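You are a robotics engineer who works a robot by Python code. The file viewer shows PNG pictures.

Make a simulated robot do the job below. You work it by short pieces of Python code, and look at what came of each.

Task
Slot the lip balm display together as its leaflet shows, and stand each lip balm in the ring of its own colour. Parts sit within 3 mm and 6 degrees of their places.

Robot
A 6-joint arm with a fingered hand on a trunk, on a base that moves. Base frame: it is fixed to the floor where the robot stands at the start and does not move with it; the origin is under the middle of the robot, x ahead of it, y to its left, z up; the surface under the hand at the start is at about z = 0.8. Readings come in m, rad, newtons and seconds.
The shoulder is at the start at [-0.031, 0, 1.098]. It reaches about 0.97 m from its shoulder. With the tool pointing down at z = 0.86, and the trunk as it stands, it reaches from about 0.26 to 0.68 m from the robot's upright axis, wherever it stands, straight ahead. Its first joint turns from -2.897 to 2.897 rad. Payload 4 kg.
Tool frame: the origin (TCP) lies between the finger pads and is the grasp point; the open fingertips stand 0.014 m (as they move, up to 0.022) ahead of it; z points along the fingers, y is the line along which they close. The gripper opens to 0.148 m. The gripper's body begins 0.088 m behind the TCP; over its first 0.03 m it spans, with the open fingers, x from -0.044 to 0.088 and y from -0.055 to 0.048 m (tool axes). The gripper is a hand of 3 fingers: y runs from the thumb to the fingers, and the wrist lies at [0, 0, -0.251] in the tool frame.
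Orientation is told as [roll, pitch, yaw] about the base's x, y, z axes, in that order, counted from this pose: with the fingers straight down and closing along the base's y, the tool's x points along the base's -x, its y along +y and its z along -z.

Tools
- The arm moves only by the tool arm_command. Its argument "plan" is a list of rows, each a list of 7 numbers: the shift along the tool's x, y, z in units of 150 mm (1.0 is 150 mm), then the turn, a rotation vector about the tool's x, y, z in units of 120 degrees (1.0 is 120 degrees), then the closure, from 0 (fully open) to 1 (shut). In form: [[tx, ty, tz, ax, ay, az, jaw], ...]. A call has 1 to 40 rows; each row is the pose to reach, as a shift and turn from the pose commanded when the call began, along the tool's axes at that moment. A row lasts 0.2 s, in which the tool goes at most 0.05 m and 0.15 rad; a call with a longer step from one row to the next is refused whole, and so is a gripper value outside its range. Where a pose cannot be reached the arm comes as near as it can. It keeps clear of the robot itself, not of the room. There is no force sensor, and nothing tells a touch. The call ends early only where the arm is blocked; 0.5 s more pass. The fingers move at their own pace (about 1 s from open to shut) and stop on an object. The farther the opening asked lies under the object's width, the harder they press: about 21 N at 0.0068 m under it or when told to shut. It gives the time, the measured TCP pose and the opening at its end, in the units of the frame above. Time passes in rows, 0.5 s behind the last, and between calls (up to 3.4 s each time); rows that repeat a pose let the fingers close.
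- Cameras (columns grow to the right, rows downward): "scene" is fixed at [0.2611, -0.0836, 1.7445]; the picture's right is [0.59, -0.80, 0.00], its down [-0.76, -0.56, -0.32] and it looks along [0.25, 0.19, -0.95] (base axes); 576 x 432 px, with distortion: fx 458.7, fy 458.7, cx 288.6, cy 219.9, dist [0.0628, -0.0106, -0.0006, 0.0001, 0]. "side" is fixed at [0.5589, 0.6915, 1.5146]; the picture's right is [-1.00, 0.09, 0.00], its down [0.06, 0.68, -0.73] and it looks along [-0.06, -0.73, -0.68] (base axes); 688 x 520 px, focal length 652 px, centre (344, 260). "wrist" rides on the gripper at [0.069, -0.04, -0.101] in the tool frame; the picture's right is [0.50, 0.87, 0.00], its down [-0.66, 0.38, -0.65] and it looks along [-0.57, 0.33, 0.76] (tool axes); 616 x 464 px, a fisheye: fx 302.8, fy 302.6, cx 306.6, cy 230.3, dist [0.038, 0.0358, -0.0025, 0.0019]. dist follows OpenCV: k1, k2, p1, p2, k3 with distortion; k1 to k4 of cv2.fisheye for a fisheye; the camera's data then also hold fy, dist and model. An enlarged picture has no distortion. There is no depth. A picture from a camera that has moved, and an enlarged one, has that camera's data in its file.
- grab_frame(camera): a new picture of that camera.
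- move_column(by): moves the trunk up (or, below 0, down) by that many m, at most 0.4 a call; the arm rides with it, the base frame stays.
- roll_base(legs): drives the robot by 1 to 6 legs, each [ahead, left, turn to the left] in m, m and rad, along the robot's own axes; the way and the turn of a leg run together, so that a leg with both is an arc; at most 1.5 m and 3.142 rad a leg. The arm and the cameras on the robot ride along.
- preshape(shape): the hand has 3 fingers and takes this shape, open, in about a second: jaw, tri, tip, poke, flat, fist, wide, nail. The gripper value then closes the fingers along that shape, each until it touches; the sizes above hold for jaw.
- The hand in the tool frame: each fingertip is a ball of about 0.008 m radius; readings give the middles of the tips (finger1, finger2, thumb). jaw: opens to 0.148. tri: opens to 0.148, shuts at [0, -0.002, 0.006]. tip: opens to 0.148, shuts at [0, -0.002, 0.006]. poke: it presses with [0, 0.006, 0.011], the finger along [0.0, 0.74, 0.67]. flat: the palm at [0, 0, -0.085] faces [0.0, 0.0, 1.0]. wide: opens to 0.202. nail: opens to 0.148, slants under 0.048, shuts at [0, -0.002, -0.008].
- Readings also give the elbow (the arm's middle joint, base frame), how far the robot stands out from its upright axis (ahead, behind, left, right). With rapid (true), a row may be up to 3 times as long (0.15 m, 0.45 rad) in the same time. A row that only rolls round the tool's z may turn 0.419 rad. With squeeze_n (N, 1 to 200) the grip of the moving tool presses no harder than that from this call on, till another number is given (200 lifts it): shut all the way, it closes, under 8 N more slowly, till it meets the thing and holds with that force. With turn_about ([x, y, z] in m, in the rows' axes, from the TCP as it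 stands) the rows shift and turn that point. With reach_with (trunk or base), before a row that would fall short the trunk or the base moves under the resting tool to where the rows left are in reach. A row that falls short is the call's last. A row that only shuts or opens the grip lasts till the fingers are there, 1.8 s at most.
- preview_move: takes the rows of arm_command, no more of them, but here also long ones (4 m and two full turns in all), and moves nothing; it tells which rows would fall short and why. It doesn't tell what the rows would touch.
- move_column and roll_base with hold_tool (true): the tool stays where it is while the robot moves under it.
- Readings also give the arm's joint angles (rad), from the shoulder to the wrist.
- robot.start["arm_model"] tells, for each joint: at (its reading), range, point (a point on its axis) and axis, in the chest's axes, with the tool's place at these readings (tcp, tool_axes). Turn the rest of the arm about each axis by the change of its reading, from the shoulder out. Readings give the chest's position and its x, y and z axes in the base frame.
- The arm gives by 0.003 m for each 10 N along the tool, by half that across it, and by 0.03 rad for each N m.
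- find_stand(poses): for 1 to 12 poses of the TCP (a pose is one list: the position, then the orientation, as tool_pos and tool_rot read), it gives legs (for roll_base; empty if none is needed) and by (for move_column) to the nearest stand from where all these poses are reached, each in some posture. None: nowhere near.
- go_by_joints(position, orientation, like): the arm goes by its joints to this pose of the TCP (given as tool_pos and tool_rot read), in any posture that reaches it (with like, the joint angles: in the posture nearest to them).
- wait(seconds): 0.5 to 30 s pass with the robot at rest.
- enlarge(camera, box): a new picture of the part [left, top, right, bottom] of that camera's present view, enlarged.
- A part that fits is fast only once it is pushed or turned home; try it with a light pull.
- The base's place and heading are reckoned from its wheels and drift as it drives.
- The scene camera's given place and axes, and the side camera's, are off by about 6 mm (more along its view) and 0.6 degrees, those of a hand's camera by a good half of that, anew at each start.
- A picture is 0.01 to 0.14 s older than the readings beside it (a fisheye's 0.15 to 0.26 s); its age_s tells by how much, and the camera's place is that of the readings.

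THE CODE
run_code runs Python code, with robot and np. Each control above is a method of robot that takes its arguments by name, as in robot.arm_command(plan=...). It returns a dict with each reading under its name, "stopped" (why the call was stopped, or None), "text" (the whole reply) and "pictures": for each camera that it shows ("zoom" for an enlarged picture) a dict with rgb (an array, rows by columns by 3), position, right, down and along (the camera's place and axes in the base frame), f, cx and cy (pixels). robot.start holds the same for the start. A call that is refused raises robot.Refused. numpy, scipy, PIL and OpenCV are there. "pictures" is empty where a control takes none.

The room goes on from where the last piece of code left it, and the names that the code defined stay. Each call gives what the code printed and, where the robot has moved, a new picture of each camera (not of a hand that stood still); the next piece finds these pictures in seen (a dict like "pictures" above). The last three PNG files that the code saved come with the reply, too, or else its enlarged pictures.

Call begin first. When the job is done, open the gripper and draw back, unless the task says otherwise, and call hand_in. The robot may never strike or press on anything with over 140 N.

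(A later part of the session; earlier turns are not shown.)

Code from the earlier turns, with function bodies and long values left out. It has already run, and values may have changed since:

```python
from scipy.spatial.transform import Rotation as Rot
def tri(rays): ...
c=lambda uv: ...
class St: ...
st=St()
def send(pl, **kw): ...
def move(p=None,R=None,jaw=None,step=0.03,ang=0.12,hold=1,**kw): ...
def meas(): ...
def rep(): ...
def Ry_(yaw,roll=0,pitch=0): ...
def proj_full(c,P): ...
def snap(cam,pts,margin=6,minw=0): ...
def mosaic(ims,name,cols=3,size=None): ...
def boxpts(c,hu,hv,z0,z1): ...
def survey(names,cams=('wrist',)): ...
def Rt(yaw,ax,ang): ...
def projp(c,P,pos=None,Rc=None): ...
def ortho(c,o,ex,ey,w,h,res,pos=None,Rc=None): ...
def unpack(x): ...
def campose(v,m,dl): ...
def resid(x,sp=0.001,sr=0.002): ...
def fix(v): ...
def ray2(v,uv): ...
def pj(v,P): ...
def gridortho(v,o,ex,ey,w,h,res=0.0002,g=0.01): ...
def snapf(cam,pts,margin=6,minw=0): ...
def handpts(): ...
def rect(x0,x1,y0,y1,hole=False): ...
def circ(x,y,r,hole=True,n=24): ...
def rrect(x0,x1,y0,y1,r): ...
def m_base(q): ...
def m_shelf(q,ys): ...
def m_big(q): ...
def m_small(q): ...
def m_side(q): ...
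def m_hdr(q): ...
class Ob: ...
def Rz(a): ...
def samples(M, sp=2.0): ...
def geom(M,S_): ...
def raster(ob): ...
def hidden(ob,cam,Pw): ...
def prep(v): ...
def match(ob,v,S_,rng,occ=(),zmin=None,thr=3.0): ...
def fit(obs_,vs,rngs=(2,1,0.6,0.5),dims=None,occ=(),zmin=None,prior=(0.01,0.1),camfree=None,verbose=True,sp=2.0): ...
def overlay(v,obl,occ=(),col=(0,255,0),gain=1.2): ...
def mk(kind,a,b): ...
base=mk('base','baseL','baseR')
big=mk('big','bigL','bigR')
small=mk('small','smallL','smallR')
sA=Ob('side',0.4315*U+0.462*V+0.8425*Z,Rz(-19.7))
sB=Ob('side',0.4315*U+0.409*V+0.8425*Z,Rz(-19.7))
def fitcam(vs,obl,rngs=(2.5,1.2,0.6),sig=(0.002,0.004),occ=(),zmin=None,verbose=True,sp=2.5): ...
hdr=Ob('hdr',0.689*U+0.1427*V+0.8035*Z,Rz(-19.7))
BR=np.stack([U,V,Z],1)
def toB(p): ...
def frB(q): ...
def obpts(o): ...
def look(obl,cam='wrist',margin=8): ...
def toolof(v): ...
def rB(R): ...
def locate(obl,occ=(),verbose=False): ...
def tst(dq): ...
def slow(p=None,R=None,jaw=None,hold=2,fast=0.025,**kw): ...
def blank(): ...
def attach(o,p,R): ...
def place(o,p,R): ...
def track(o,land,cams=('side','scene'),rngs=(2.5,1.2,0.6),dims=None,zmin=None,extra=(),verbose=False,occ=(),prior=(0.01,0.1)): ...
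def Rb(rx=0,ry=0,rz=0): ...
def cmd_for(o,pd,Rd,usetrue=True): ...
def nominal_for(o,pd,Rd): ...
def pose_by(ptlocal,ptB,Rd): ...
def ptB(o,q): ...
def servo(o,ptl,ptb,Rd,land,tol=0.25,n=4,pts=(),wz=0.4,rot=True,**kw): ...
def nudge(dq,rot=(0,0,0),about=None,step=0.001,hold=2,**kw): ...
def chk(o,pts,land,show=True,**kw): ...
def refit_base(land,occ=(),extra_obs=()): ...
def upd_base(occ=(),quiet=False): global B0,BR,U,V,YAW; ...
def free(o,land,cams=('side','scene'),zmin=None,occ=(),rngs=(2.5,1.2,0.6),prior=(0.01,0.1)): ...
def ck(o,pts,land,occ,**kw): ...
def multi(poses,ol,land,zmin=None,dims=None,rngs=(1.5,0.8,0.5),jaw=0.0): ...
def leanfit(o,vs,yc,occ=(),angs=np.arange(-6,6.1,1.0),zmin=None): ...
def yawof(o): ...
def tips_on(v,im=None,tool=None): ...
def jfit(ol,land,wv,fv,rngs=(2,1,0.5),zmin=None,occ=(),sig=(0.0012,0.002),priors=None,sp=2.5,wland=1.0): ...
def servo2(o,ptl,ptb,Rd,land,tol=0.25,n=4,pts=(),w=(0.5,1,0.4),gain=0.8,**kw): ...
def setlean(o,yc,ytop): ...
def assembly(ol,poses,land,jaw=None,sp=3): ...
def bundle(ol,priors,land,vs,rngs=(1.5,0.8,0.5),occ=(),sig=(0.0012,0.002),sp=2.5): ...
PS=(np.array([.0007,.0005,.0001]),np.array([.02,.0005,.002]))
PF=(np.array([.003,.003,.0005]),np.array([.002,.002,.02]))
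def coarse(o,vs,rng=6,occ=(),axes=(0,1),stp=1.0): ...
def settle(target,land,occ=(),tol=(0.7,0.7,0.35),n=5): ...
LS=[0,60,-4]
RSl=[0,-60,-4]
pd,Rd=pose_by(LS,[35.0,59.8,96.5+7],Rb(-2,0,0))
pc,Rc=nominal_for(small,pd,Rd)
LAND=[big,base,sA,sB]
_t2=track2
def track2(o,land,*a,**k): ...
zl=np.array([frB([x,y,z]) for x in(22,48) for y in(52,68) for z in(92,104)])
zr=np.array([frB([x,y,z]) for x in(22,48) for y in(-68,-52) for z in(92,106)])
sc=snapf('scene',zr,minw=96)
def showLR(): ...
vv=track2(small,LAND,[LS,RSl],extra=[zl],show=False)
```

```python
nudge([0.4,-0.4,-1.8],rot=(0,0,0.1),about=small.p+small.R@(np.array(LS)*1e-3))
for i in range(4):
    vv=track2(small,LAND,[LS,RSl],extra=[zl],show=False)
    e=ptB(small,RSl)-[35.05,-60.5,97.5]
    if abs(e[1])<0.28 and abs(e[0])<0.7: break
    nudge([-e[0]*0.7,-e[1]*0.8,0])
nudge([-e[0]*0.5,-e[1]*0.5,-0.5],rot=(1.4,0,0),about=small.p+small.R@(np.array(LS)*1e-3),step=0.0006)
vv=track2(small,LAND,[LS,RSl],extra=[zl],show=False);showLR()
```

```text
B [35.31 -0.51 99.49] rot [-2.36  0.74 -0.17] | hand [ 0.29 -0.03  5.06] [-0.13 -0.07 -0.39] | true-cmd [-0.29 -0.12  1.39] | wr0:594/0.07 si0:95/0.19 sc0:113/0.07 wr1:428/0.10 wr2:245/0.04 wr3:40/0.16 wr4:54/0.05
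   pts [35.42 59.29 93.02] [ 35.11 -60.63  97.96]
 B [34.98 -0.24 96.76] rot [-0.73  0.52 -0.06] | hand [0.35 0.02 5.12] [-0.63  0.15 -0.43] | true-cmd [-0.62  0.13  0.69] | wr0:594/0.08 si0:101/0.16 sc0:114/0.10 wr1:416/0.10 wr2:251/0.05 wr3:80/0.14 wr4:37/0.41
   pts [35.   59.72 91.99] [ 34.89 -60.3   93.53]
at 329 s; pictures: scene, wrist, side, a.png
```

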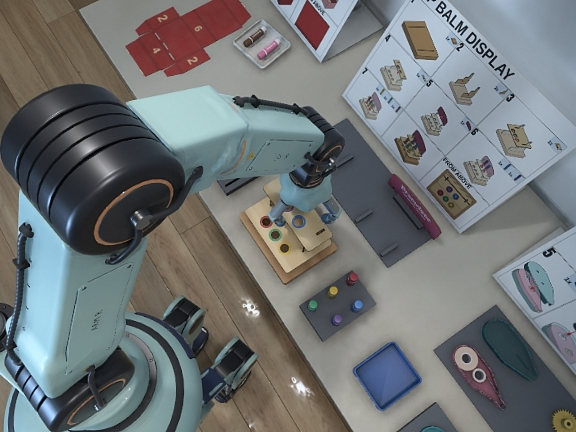

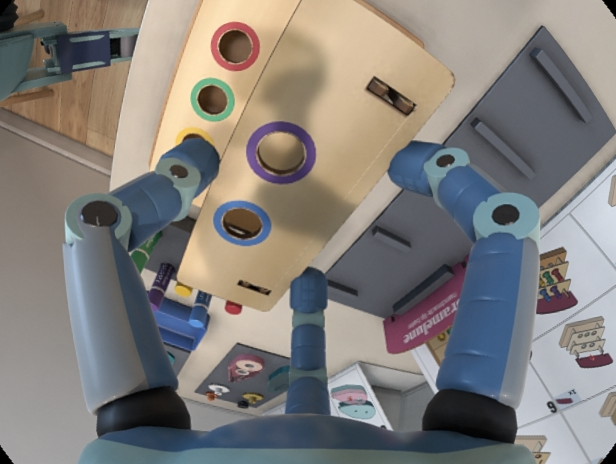

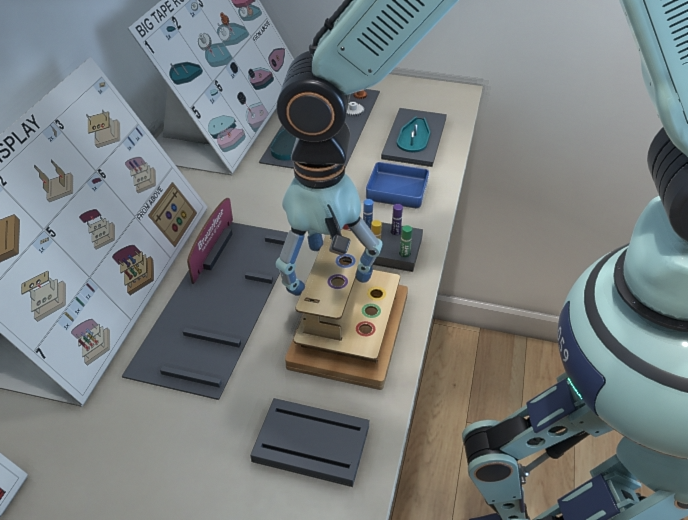

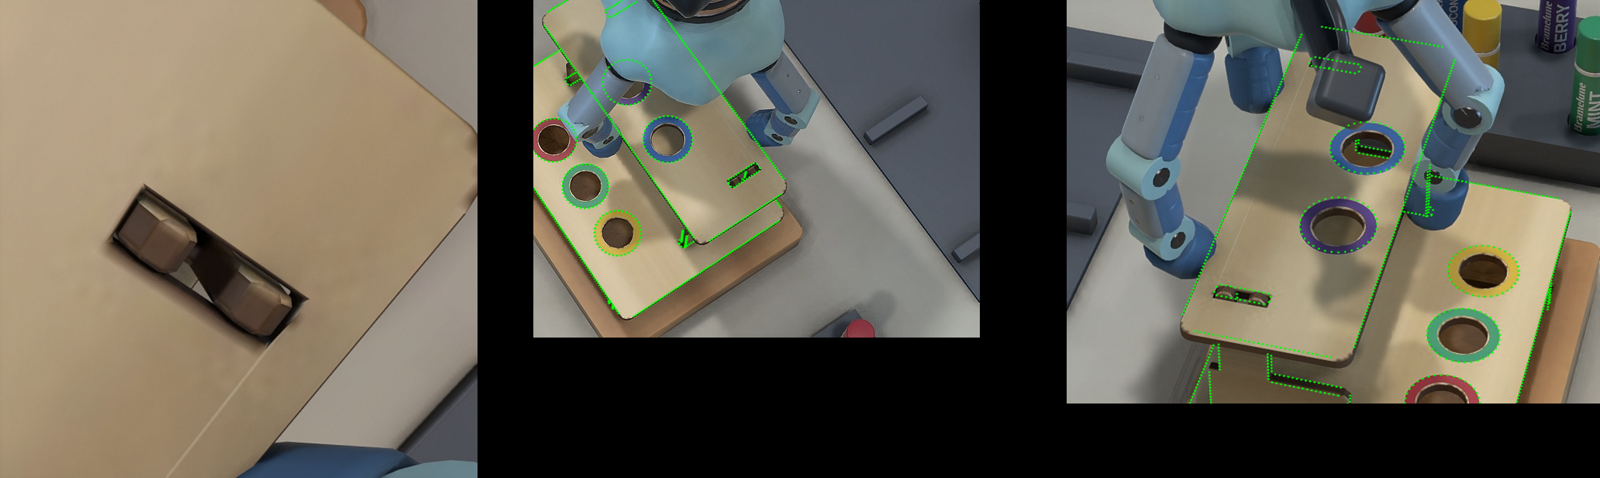

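```python
h_ref=small.hR.copy();hp_ref=small.hp.copy()
for zt in (91,84,77,70,65,61.8):
    q_=toB(small.p);nudge([(35.0-q_[0])*0.6,(-0.3-q_[1])*0.6,zt-q_[2]],rot=-rB(small.R@BR.T)*0.6,about=small.p,step=0.001)
    vv=track2(small,LAND,[LS,RSl],extra=[zl],show=False)
    if abs(toB(small.p)[2]-zt)>2 or np.rad2deg(Rot.from_matrix(small.hR@h_ref.T).magnitude())>2.5: print('stop');break
showLR()
```

```text
B [35.06 -0.43 90.77] rot [-0.42  0.88 -0.13] | hand [0.39 0.17 5.1 ] [ 0.04 -0.01 -0.32] | true-cmd [-0.71 -0.07  0.43] | wr0:595/0.08 si0:102/0.25 sc0:112/0.14 wr1:406/0.12 wr2:254/0.06 wr3:99/0.12 wr4:14/0.28
   pts [35.13 59.55 86.32] [ 34.86 -60.47  87.21]
 B [35.3  -0.22 83.93] rot [-0.11  0.18 -0.1 ] | hand [0.32 0.17 5.4 ] [-0.56 -0.08 -0.32] | true-cmd [-0.38  0.12  0.65] | wr0:596/0.08 si0:102/0.17 sc0:108/0.08 wr1:409/0.09 wr2:254/0.06 wr3:127/0.21 wr4:26/0.14
   pts [35.4  59.78 79.81] [ 35.18 -60.24  80.05]
 B [35.33 -0.27 76.85] rot [-0.1  -0.15  0.02] | hand [0.28 0.09 5.44] [-0.59 -0.15 -0.17] | true-cmd [-0.12  0.16  0.55] | wr0:618/0.08 si0:121/0.11 sc0:105/0.06 wr1:392/0.09 wr2:242/0.55 wr3:151/0.17 wr4:52/0.13
   pts [35.32 59.73 72.75] [ 35.35 -60.28  72.96]
 B [34.62 -0.68 69.94] rot [-0.16 -0.13  0.05] | hand [0.23 0.12 5.47] [-0.69 -0.13 -0.12] | true-cmd [-0.66 -0.17  0.52] | wr0:642/0.08 si0:115/0.12 sc0:107/0.05 wr1:380/0.15 wr2:234/0.12 wr3:175/0.12 wr4:66/0.12
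   pts [34.59 59.31 65.77] [ 34.67 -60.69  66.11]
 B [35.49 -0.58 64.22] rot [-0.12 -0.03  0.01] | hand [0.25 0.11 5.42] [-0.8  -0.15 -0.14] | true-cmd [ 0.01 -0.33 -0.31] | wr0:652/0.07 si0:118/0.19 sc0:103/0.06 wr1:343/0.13 wr2:233/0.08 wr3:198/0.21 wr4:60/0.14
   pts [35.49 59.4  60.1 ] [ 35.49 -60.59  60.34]
 B [35.43 -0.56 62.03] rot [-0.21 -0.19  0.02] | hand [0.26 0.1  5.45] [-0.74 -0.14 -0.14] | true-cmd [ 0.23 -0.47 -0.05] | wr0:660/0.07 si0:115/0.17 sc0:102/0.07 wr1:333/0.10 wr2:223/0.06 wr3:203/0.20 wr4:67/0.11
   pts [35.43 59.41 57.82] [ 35.45 -60.57  58.25]
at 340 s; pictures: scene, wrist, side, a.png
```

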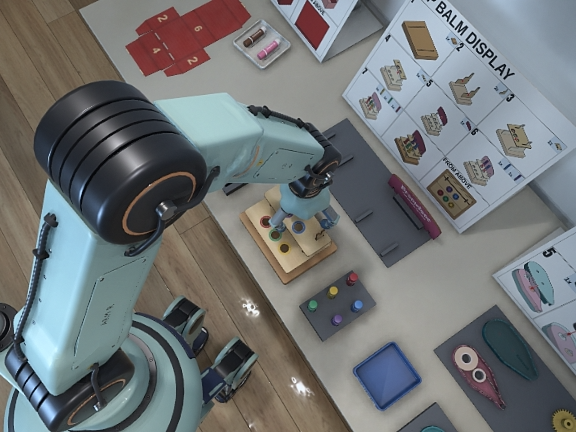

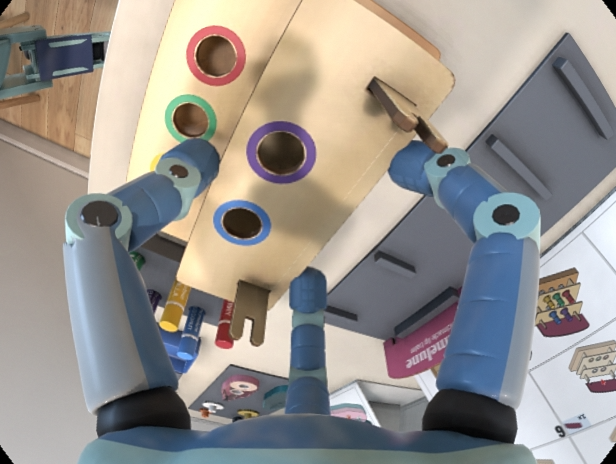

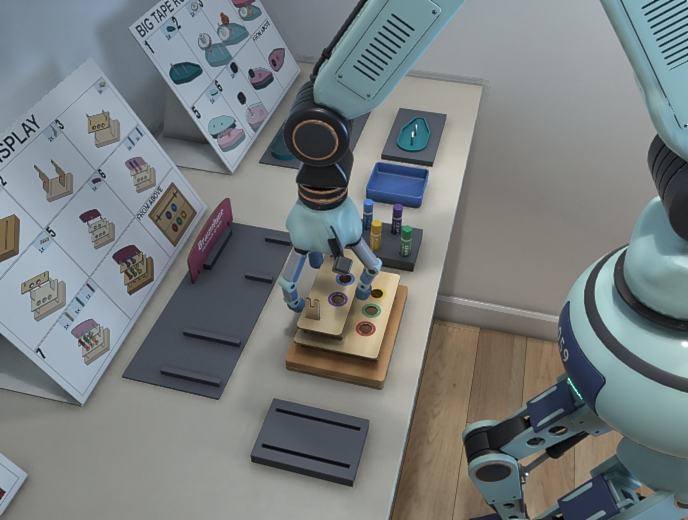

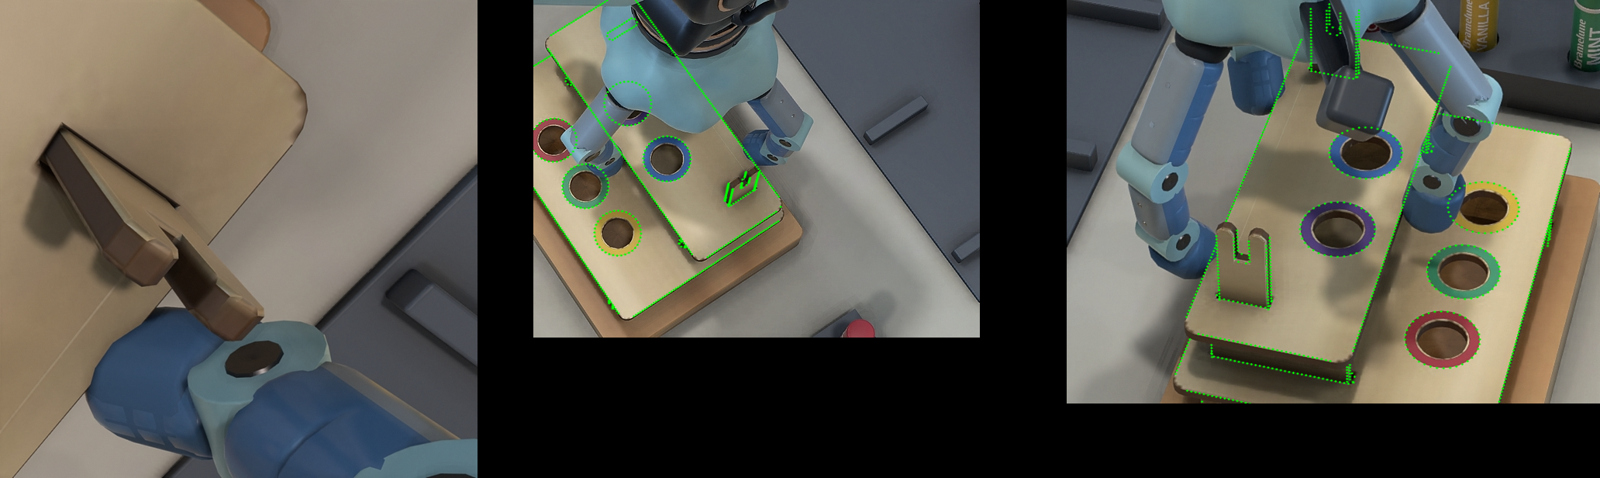

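```python
nudge([-0.2,0.1,-1.8]);vv=track2(small,LAND,[LS,RSl],show=False)
send([(st.p,st.R,j) for j in (0.42,0.38,0.34,0.3,0.3)])
vv=track2(small,LAND,[LS,RSl],show=False)
move(st.p+[0,0,0.015],step=0.004,hold=0);move(st.p+[0,0,0.06],step=0.012,hold=0)
def assembly(ol,poses,land,jaw=None):
    allv=[]
    for i,(p,R) in enumerate(poses):
        slow(p,R,jaw=jaw,hold=3)
        allv+=look(ol+land[:1])
    allv+=look(ol,'side')+look(ol,'scene')
    return allv
av=assembly([small,sA,sB],[(frB([20,-20,170]),Ry_(-20)),(frB([120,0,165]),Ry_(-190)),(frB([30,60,170]),Ry_(-115))],[big],jaw=0.0)
upd_base([big,small,sA,sB])
small.R=Rb(0,0,0);small.p=frB([35.2,-0.4,60.5])
bundle([small,big,sA,sB],[PF,PF,PS,PS],[base,hdr],av,rngs=(2,1,0.5))
mosaic([overlay(v,[small,big,sA,sB],[base]) for v in av[:3]+av[4:7]+av[8:11]+av[12:13]+av[15:16]],'a.png',cols=4,size=1500)
```

```text
B [34.65 -0.05 60.87] rot [ 0.06 -0.09 -0.  ] | hand [0.29 0.12 5.44] [-0.65 -0.02 -0.14] | true-cmd [-0.37 -0.1   0.57] | wr0:629/0.08 si0:112/0.16 sc0:101/0.04 wr1:319/0.12 wr2:216/0.07 wr3:160/0.26 wr4:75/0.13
   pts [34.66 59.93 56.93] [ 34.64 -60.03  56.8 ]
 B [34.62 -0.14 60.89] rot [ 0.14 -0.39 -0.02] | hand [0.18 0.13 5.57] [-0.97  0.17 -0.1 ] | true-cmd [-0.41 -0.07  0.72] | wr0:684/0.07 si0:148/0.16 sc0:115/0.05 wr1:340/0.12 wr2:206/0.09 wr3:148/0.20 wr4:75/0.12
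   pts [34.67 59.85 57.05] [ 34.62 -60.11  56.73]
 base moved [-0.02 -0.04  0.31] yaw -0.02 total [ 0.4 -0.1 -0. ]
wr0:1944/0.05 si0:415/0.04 sc0:378/0.06 wr1:1633/0.09 si1:366/0.06 sc1:291/0.12 wr2:577/0.16 si2:151/0.14 sc2:106/0.17 wr3:410/0.21 si3:100/0.12 sc3:106/0.14 wr4:593/0.17
   small [34.53 -0.16 60.63] [ 0.05  0.31 -0.01] 
   big [22.09 -0.18 30.73] [-0.06  0.1  -0.01] 
   side [ 0.03 59.58 26.4 ] [-0.1  -0.01 -0.09] ('top', array([35.02, 59.65, 96.41]))
   side [  0.03 -61.24  26.65] [-0.83 -0.   -0.12] ('top', array([ 35.02, -60.3 ,  96.64]))
at 361 s; pictures: scene, wrist, side, a.png
```

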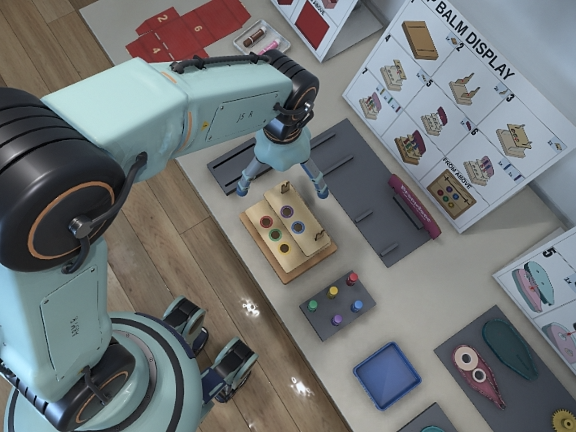

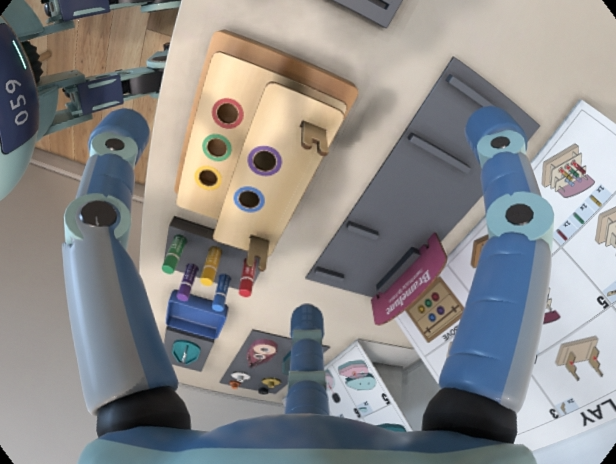

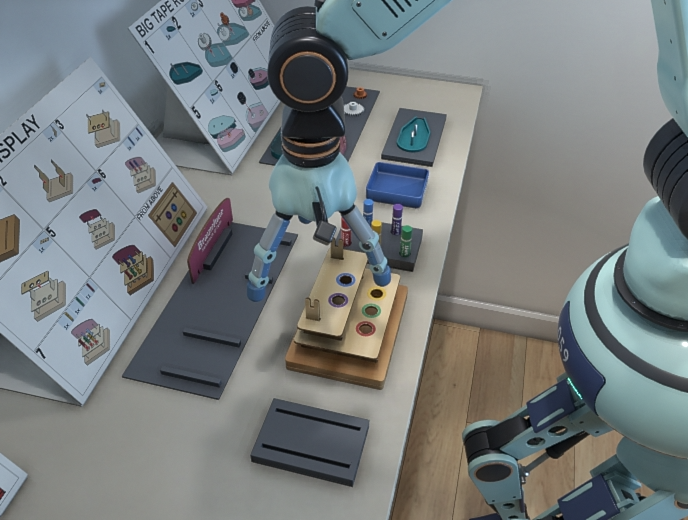

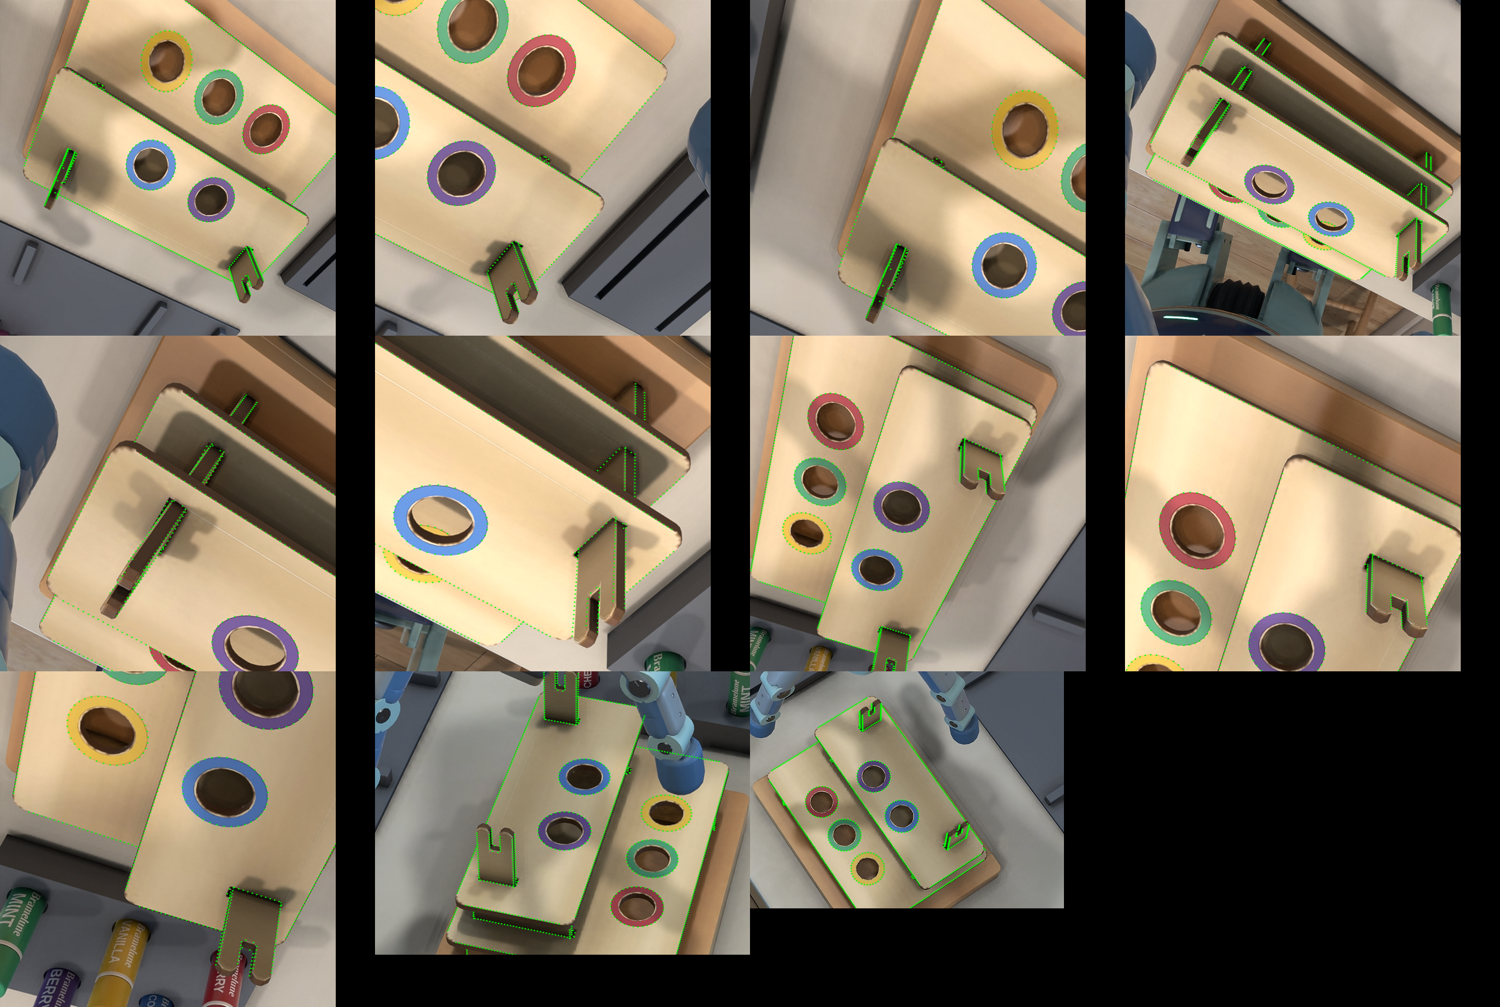

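```python
def fullray(cam,uv):
    c_=dict(robot.grab_frame(camera=cam)['pictures'][cam]);c_['cam']=cam;c_['t']=0;fix(c_)
    x=(uv[0]-c_['cx'])/c_['f'];y=(uv[1]-c_['cy'])/c_['f']
    if 'dist' in c_:
        x0,y0=x,y
        for _ in range(5): r2=x*x+y*y;g=1+c_['dist'][0]*r2+c_['dist'][1]*r2**2;x,y=x0/g,y0/g
    dd=c_['Rc']@np.array([x,y,1]);return c_['pos'],dd/np.linalg.norm(dd)
for a,b in [((462,232),(208,206)),((343,96),(82,403)),((512,138),(102,130))]:
    p,e=tri([fullray('scene',a),fullray('side',b)]);print(toB(p),e[0])
print('hdr',toB(hdr.p))
gH=hdr.p+hdr.R@np.array([2.7,0,54])*1e-3;RH=Ry_(yawof(hdr)-90)
slow([gH[0],gH[1],0.97],RH,jaw=0.68)
slow(gH+[0,0,0.025])
p,R,vs=locate([hdr,base],verbose=True,occ=[big,small]);print('true-cmd',(p-st.p)@BR*1e3,rB(R@st.R.T))
mosaic([overlay(vs[0],[hdr])]+look([hdr],'side',30),'a.png',size=1400)
```

```text
[ 309.2786 -206.2163  -11.0287] 0.002856097910505665
[301.7975 211.0212 -15.4672] 0.0003498469134721066
[ 413.3183 -123.4925  172.5562] 8.511319852611987e-05
hdr [ 254.4577 -105.838   -15.9455]
 cam wrist n 166 med 0.053 inl 0.83 dp [-0.08 -0.08 -1.22] dr [ 0.05  0.03 -0.05]
true-cmd [ 0.4471 -0.1539  0.4017] [-0.19 -0.1  -0.2 ]
at 367 s; pictures: scene, wrist, side, a.png
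```

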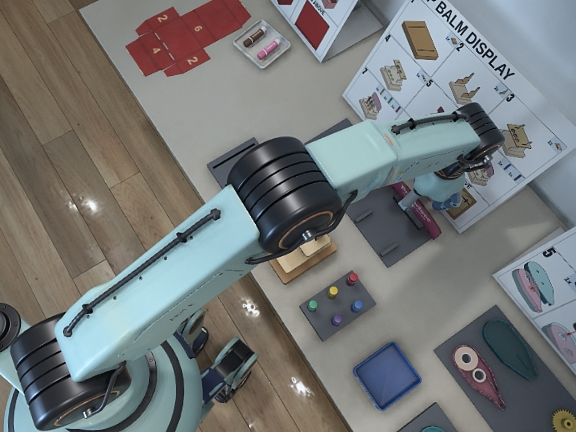

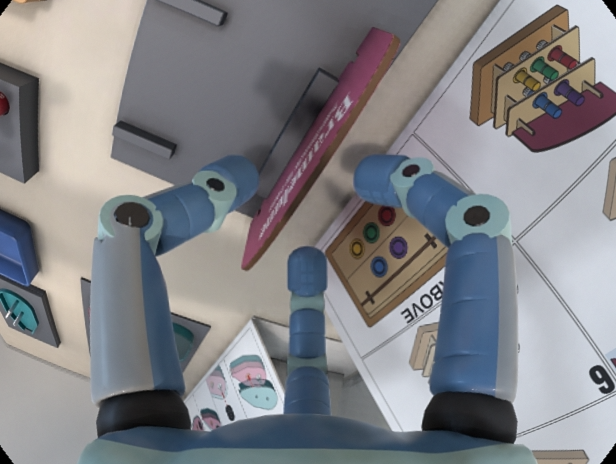

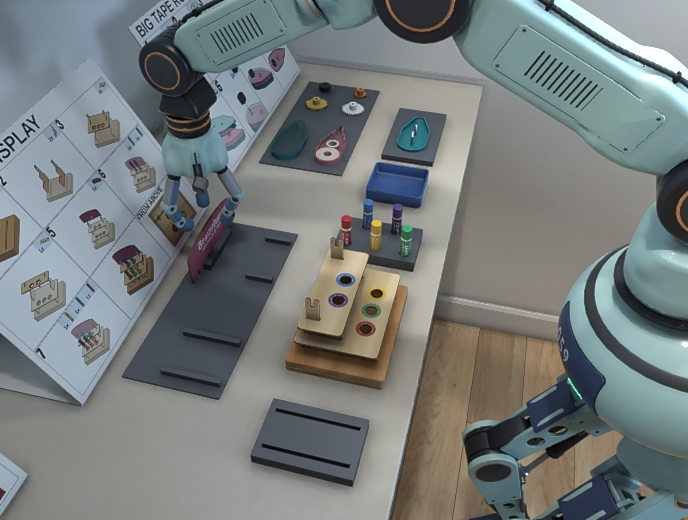

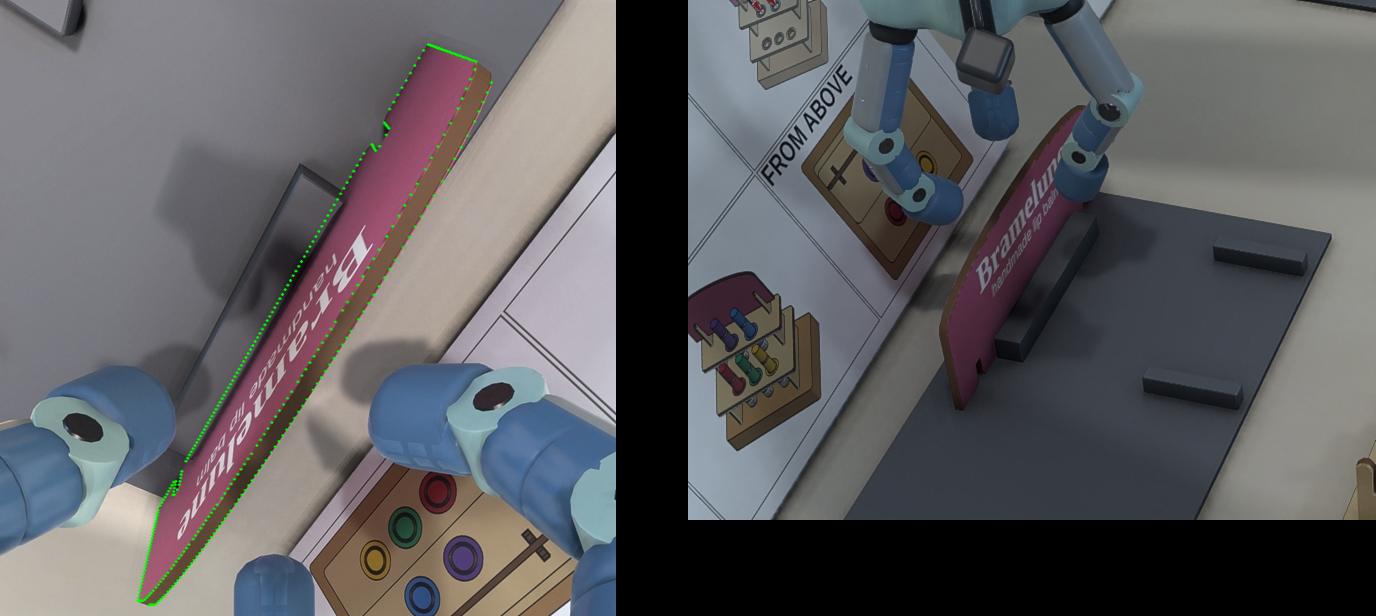

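```python
slow(gH)
move(jaw=0.8,hold=1)
send([(st.p,st.R,j) for j in (0.84,0.87,0.9,0.95,1.0,1.0,1.0)],squeeze_n=12);rep();print(st.r['fingertips'])
vo=look([hdr]);attach(hdr,*toolof(vo[0]));hdr.h0=Ry_(-90).T
HL=[0,60,0];HR=[0,-60,0]
vv=track2(hdr,[base],[HL,HR],occ=[big,small],show=False)
move(st.p+[0,0,0.018],step=0.003,hold=0);slow(st.p+[0,0,0.02]);
vv=track2(hdr,[base],[HL,HR],occ=[big,small],rngs=(3,2,1,0.5))
```

```text
t 373.1 cmd [ 0.6989 -0.1028  0.8568] [   0.        0.     -109.5702] err mm [0.  0.5 0.6] deg [-0.09  0.09 -0.27] gap 0.0105 chestz 1.1023
[[0.0058, 0.0033, 0.0024], [-0.0059, 0.0041, 0.002], [-0.0002, -0.0111, 0.0048]]
 B [ 254.82 -105.83  -15.16] rot [ 0.47 -1.96  0.11] | hand [-0.98 -2.36 53.49] [-1.86  0.63 -0.42] | true-cmd [0.03 1.2  0.27] | wr0:139/0.06 si0:134/0.12 sc0:98/0.07
   pts [254.7  -45.83 -14.67] [ 254.94 -165.83  -15.65]
 B [ 255.1  -106.07   23.03] rot [ 1.09 -2.77  0.54] | hand [-0.72 -1.59 53.79] [-2.66  1.16 -0.83] | true-cmd [-0.47  0.61  0.76] | wr0:158/0.05 si0:176/0.09 sc0:124/0.06
   pts [254.51 -46.09  24.16] [ 255.69 -166.05   21.9 ]
at 376 s; pictures: scene, wrist, side, a.png
```

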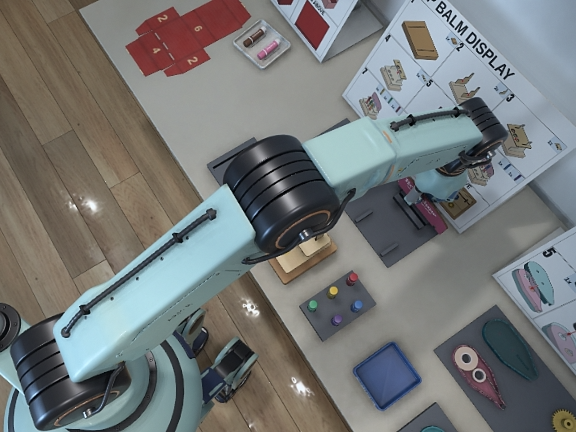

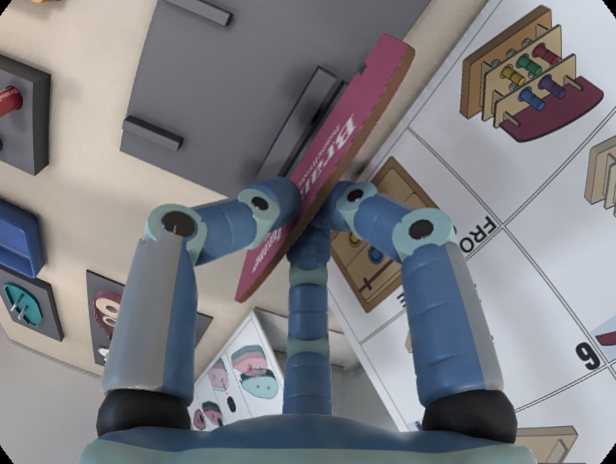

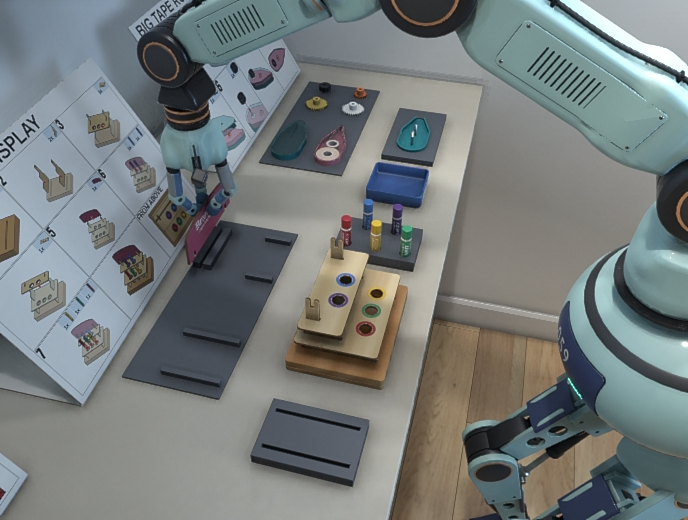

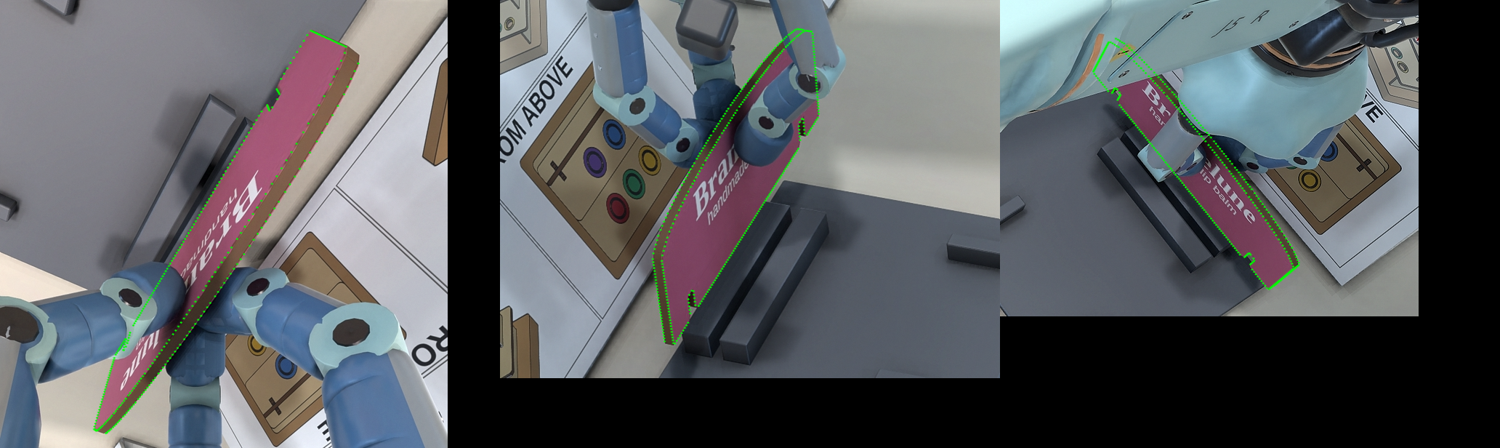

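```python
pd,Rd=pose_by([0,0,0],[35.0,-0.3,101],Rb(0,0,0))
pc,Rc=nominal_for(hdr,pd,Rd)
move([st.p[0],st.p[1],pc[2]+0.02],step=0.015,hold=0)
move(pc+[0,0,0.02],Rc,step=0.015,hold=0);slow(pc);rep()
LAND=[small,big,base,sA,sB]
vv=track2(hdr,LAND,[HL,HR],rngs=(3,2,1,0.5),show=False)
e=servo2(hdr,[0,0,0],np.array([35.0,-0.3,90.0]),Rb(0,0,0),LAND,pts=[HL,HR],w=(1,1,0.2),tol=0.5,n=3)
```

```text
t 383.7 cmd [0.5292 0.0711 0.9734] [  -2.6498   -1.1807 -110.2749] err mm [0.5 0.1 0.6] deg [0.28 0.   0.15] gap 0.0104 chestz 1.1023
 B [ 35.93   1.07 101.56] rot [ 0.44 -0.83  0.37] | hand [-0.24 -0.68 54.38] [-3.4   1.29 -1.02] | true-cmd [-0.04  0.64  1.2 ] | wr0:347/0.05 si0:141/0.09 sc0:135/0.09 wr1:426/0.07 wr2:477/0.08 wr3:214/0.05 wr4:76/0.37
   pts [ 35.54  61.06 102.01] [ 36.32 -58.92 101.11]
 B [34.49 -0.44 90.87] rot [-0.36 -0.38 -0.18] | hand [-0.24 -0.89 53.88] [-3.48  1.36 -0.97] | true-cmd [-0.63  0.89  1.56] | wr0:358/0.08 si0:138/0.17 sc0:136/0.11 wr1:411/0.06 wr2:470/0.08 wr3:204/0.06 wr4:59/0.42
   pts [34.49 -0.44 90.87] [34.69 59.54 90.49] [ 34.29 -60.43  91.26]
 B [35.31 -0.88 89.26] rot [-0.55 -0.25 -0.15] | hand [-0.33 -0.76 53.83] [-3.51  1.16 -0.99] | true-cmd [-0.21  0.42  0.6 ] | wr0:361/0.07 si0:139/0.07 sc0:136/0.12 wr1:415/0.12 wr2:470/0.07 wr3:201/0.06 wr4:55/0.30
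   pts [35.31 -0.88 89.26] [35.47 59.11 88.68] [ 35.14 -60.87  89.85]
 B [34.71 -0.42 90.69] rot [-0.51 -0.18 -0.1 ] | hand [-0.33 -0.75 53.71] [-3.51  1.17 -1.03] | true-cmd [-0.51  0.39  1.31] | wr0:363/0.10 si0:139/0.14 sc0:136/0.18 wr1:414/0.16 wr2:479/0.09 wr3:220/0.07 wr4:61/0.27
   pts [34.71 -0.42 90.69] [34.82 59.57 90.15] [ 34.6  -60.4   91.24]
at 387 s; pictures: scene, wrist, side, a.png
```

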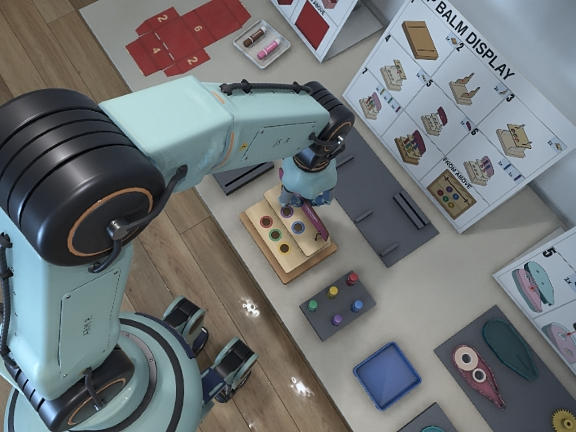

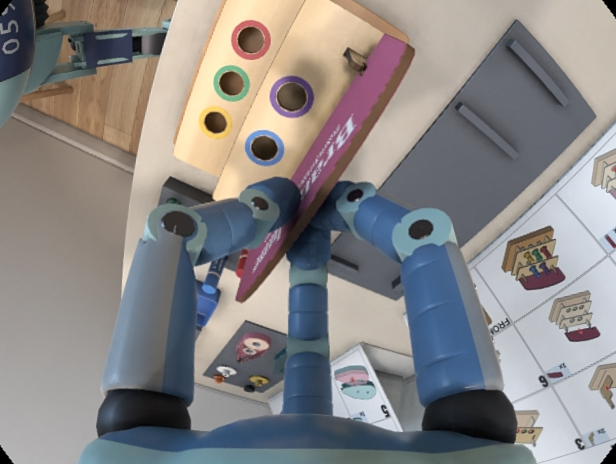

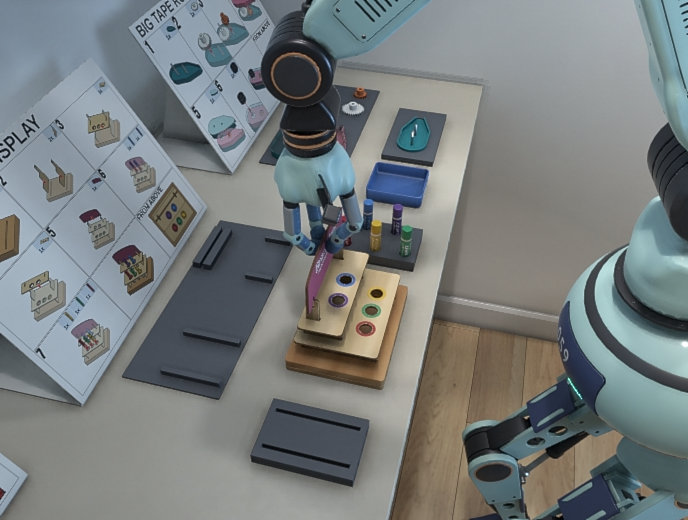

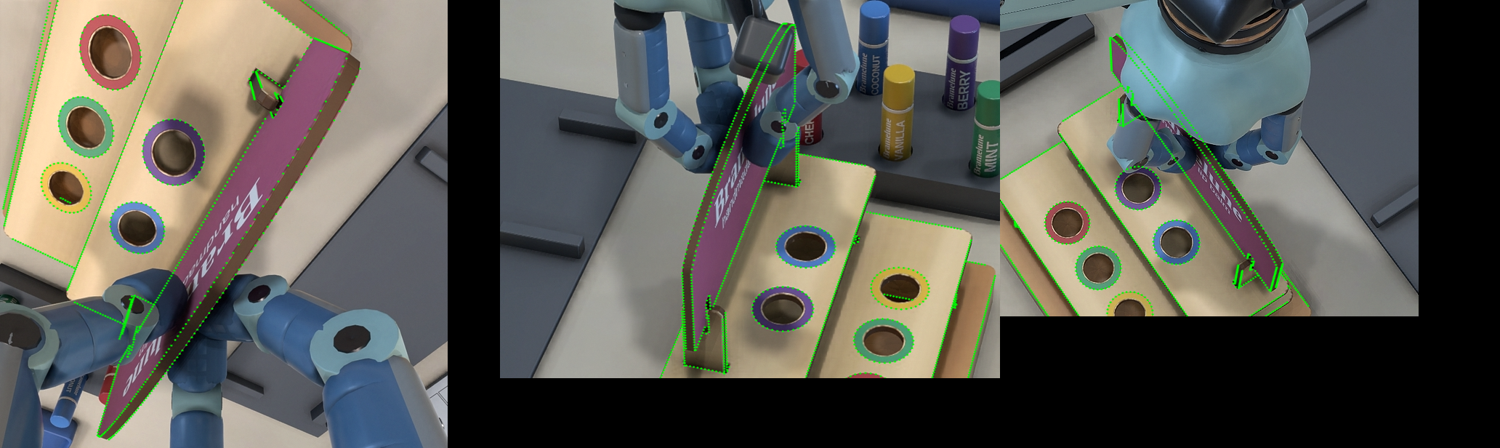

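```python
h_ref=hdr.hR.copy()
for zt in (85,80,75,71.5):
    q_=toB(hdr.p);nudge([(35.0-q_[0])*0.6,(-0.3-q_[1])*0.6,zt-q_[2]],rot=-rB(hdr.R@BR.T)*0.6,about=hdr.p,step=0.001)
    vv=track2(hdr,LAND,[HL,HR])
    if abs(toB(hdr.p)[2]-zt)>1.8 or np.rad2deg(Rot.from_matrix(hdr.hR@h_ref.T).magnitude())>2: print('stop');break
```

```text
B [35.49 -0.69 85.07] rot [-0.14  0.08 -0.16] | hand [-0.28 -0.86 53.77] [-3.49  1.28 -0.99] | true-cmd [0.35 0.03 1.43] | wr0:361/0.05 si0:137/0.09 sc0:136/0.10 wr1:411/0.09 wr2:472/0.09 wr3:198/0.05 wr4:57/0.35
   pts [35.67 59.29 84.91] [ 35.32 -60.68  85.23]
 B [34.06 -0.29 79.42] rot [-0.11 -0.11 -0.04] | hand [-0.29 -0.94 53.71] [-3.67  1.33 -1.13] | true-cmd [-0.69  0.29  0.77] | wr0:330/0.16 si0:132/0.09 sc0:132/0.16 wr1:407/0.07 wr2:477/0.08 wr3:209/0.56 wr4:61/0.27
   pts [34.1  59.69 79.3 ] [ 34.03 -60.27  79.54]
 B [34.42  0.09 75.54] rot [ 0.35  0.94 -0.08] | hand [-0.33 -2.04 53.6 ] [-2.49  1.37 -1.11] | true-cmd [0.02 0.36 1.17] | wr0:349/0.11 si0:120/0.33 sc0:132/0.36 wr1:402/0.10 wr2:479/0.10 wr3:216/0.37 wr4:58/0.33
   pts [34.5  60.07 75.9 ] [ 34.34 -59.89  75.18]
 B [34.66 -0.13 71.29] rot [ 0.08  0.61 -0.04] | hand [-0.34 -2.   53.67] [-2.4   1.35 -0.66] | true-cmd [-0.01  0.45  1.02] | wr0:351/0.12 si0:130/0.26 sc0:132/0.28 wr1:388/0.09 wr2:449/0.10 wr3:191/0.37 wr4:82/0.33
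   pts [34.7  59.85 71.37] [ 34.62 -60.11  71.21]
at 393 s; pictures: scene, wrist, side, a.png
```

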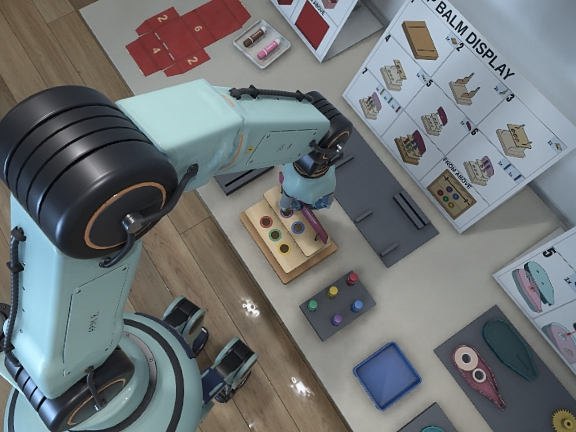

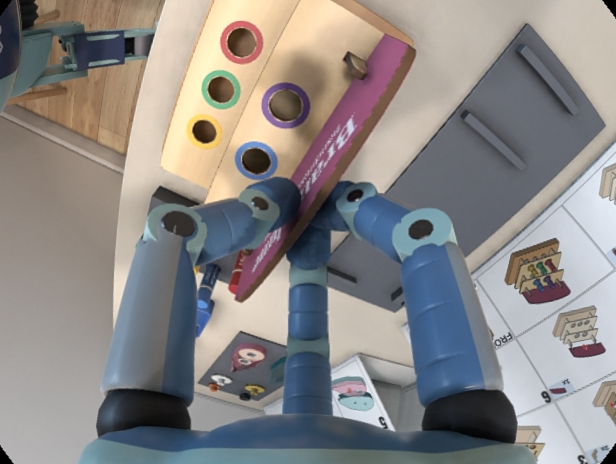

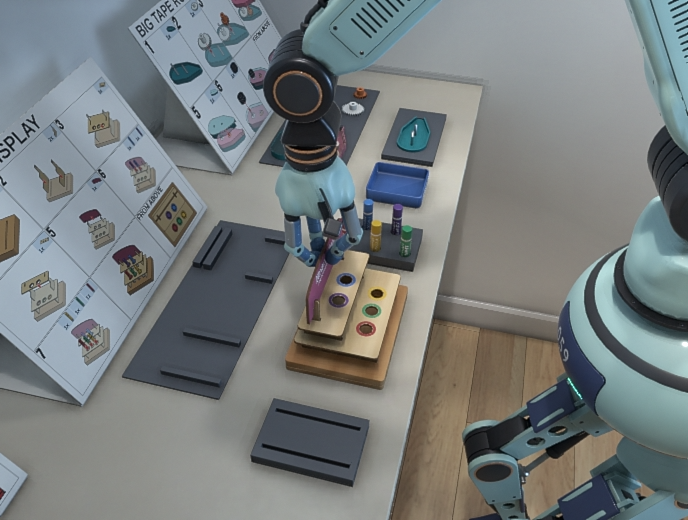

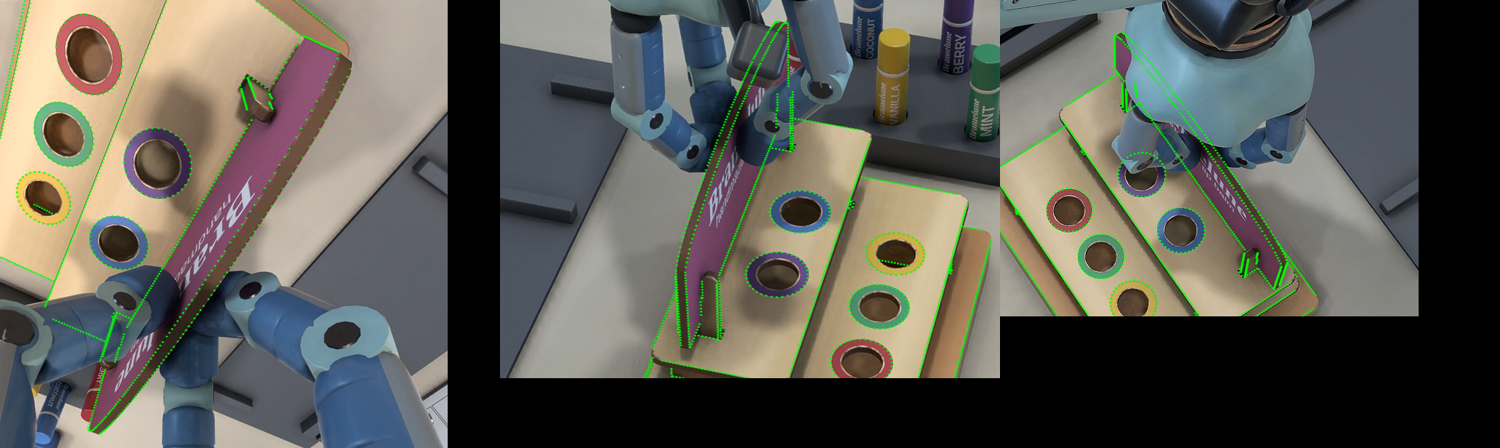

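```python
nudge([0,0,-2.5]);vv=track2(hdr,LAND,[HL,HR],show=False)
nudge([0,0,-1.0]);vv=track2(hdr,LAND,[HL,HR],show=False)
nudge([0,0,2.2]);
send([(st.p,st.R,j) for j in (0.92,0.88,0.84,0.8,0.7,0.65,0.65)])
move(st.p+[0,0,0.025],step=0.005,hold=0);move(st.p+[0,0,0.03],step=0.012,hold=0)
av=assembly([small,hdr,big],[(frB([10,30,190]),Ry_(-100)),(frB([0,-20,190]),Ry_(-20))],[base],jaw=0.0)
av+=look([base],'side')+look([base],'scene')
hdr.p=frB([34.6,-0.2,70.4]);hdr.R=Rb(0,0,0)
PH=(np.array([.002,.002,.002]),np.array([.01,.08,.02]));PB=(np.array([.003,.003,.0001]),np.array([.0003,.0003,.02]))
bundle([hdr,small,big,sA,sB,base],[PH,PF,PF,PS,PS,PB],[],av,rngs=(2.5,1.2,0.6))
mosaic([overlay(v,[hdr,small,big,sA,sB,base]) for v in av[1:3]+av[5:7]+av[9:11]+av[12:14]],'a.png',cols=4,size=1600)
```

```text
B [34.53 -0.32 70.84] rot [-0.06  1.11 -0.01] | hand [-0.32 -2.42 53.22] [-1.98  1.43 -0.68] | true-cmd [0.34 0.44 2.58] | wr0:353/0.11 si0:127/0.37 sc0:132/0.36 wr1:386/0.09 wr2:449/0.09 wr3:186/0.18 wr4:79/0.39
   pts [34.53 59.66 70.77] [ 34.53 -60.29  70.9 ]
 B [34.44 -0.19 71.13] rot [0.35 1.98 0.16] | hand [-0.17 -3.22 50.55] [-1.15  1.94 -0.85] | true-cmd [0.93 0.43 1.16] | wr0:352/0.14 si0:132/0.10 sc0:127/0.21 wr1:394/0.09 wr2:458/0.11 wr3:189/0.07 wr4:80/0.21
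   pts [34.27 59.78 71.49] [ 34.61 -60.17  70.77]
wr0:1229/0.07 si0:571/0.07 sc0:107/0.07 wr1:1184/0.04 si1:671/0.05 sc1:345/0.06 wr2:991/0.06 si2:659/0.06 sc2:336/0.07 wr3:265/0.16 si3:210/0.16 wr4:234/0.15 si4:89/0.27 sc4:20/0.13 wr5:328/0.05 si5:462/0.09 sc5:374/0.06
   hdr [34.85 -0.52 70.9 ] [-0.07 -0.1   0.02] 
   small [34.37 -0.42 60.71] [-0.1   0.27  0.08] 
   big [21.84 -0.46 30.6 ] [-0.05  0.2   0.01] 
   side [-0.25 59.59 26.39] [ 0.12 -0.01 -0.05] ('top', array([34.74, 59.42, 96.39]))
   side [ -0.24 -61.34  26.67] [-1.13 -0.01 -0.08] ('top', array([ 34.75, -60.02,  96.67]))
   base [0.03 0.05 0.29] [ 0.   -0.01  0.  ]
at 408 s; pictures: scene, wrist, side, a.png
```

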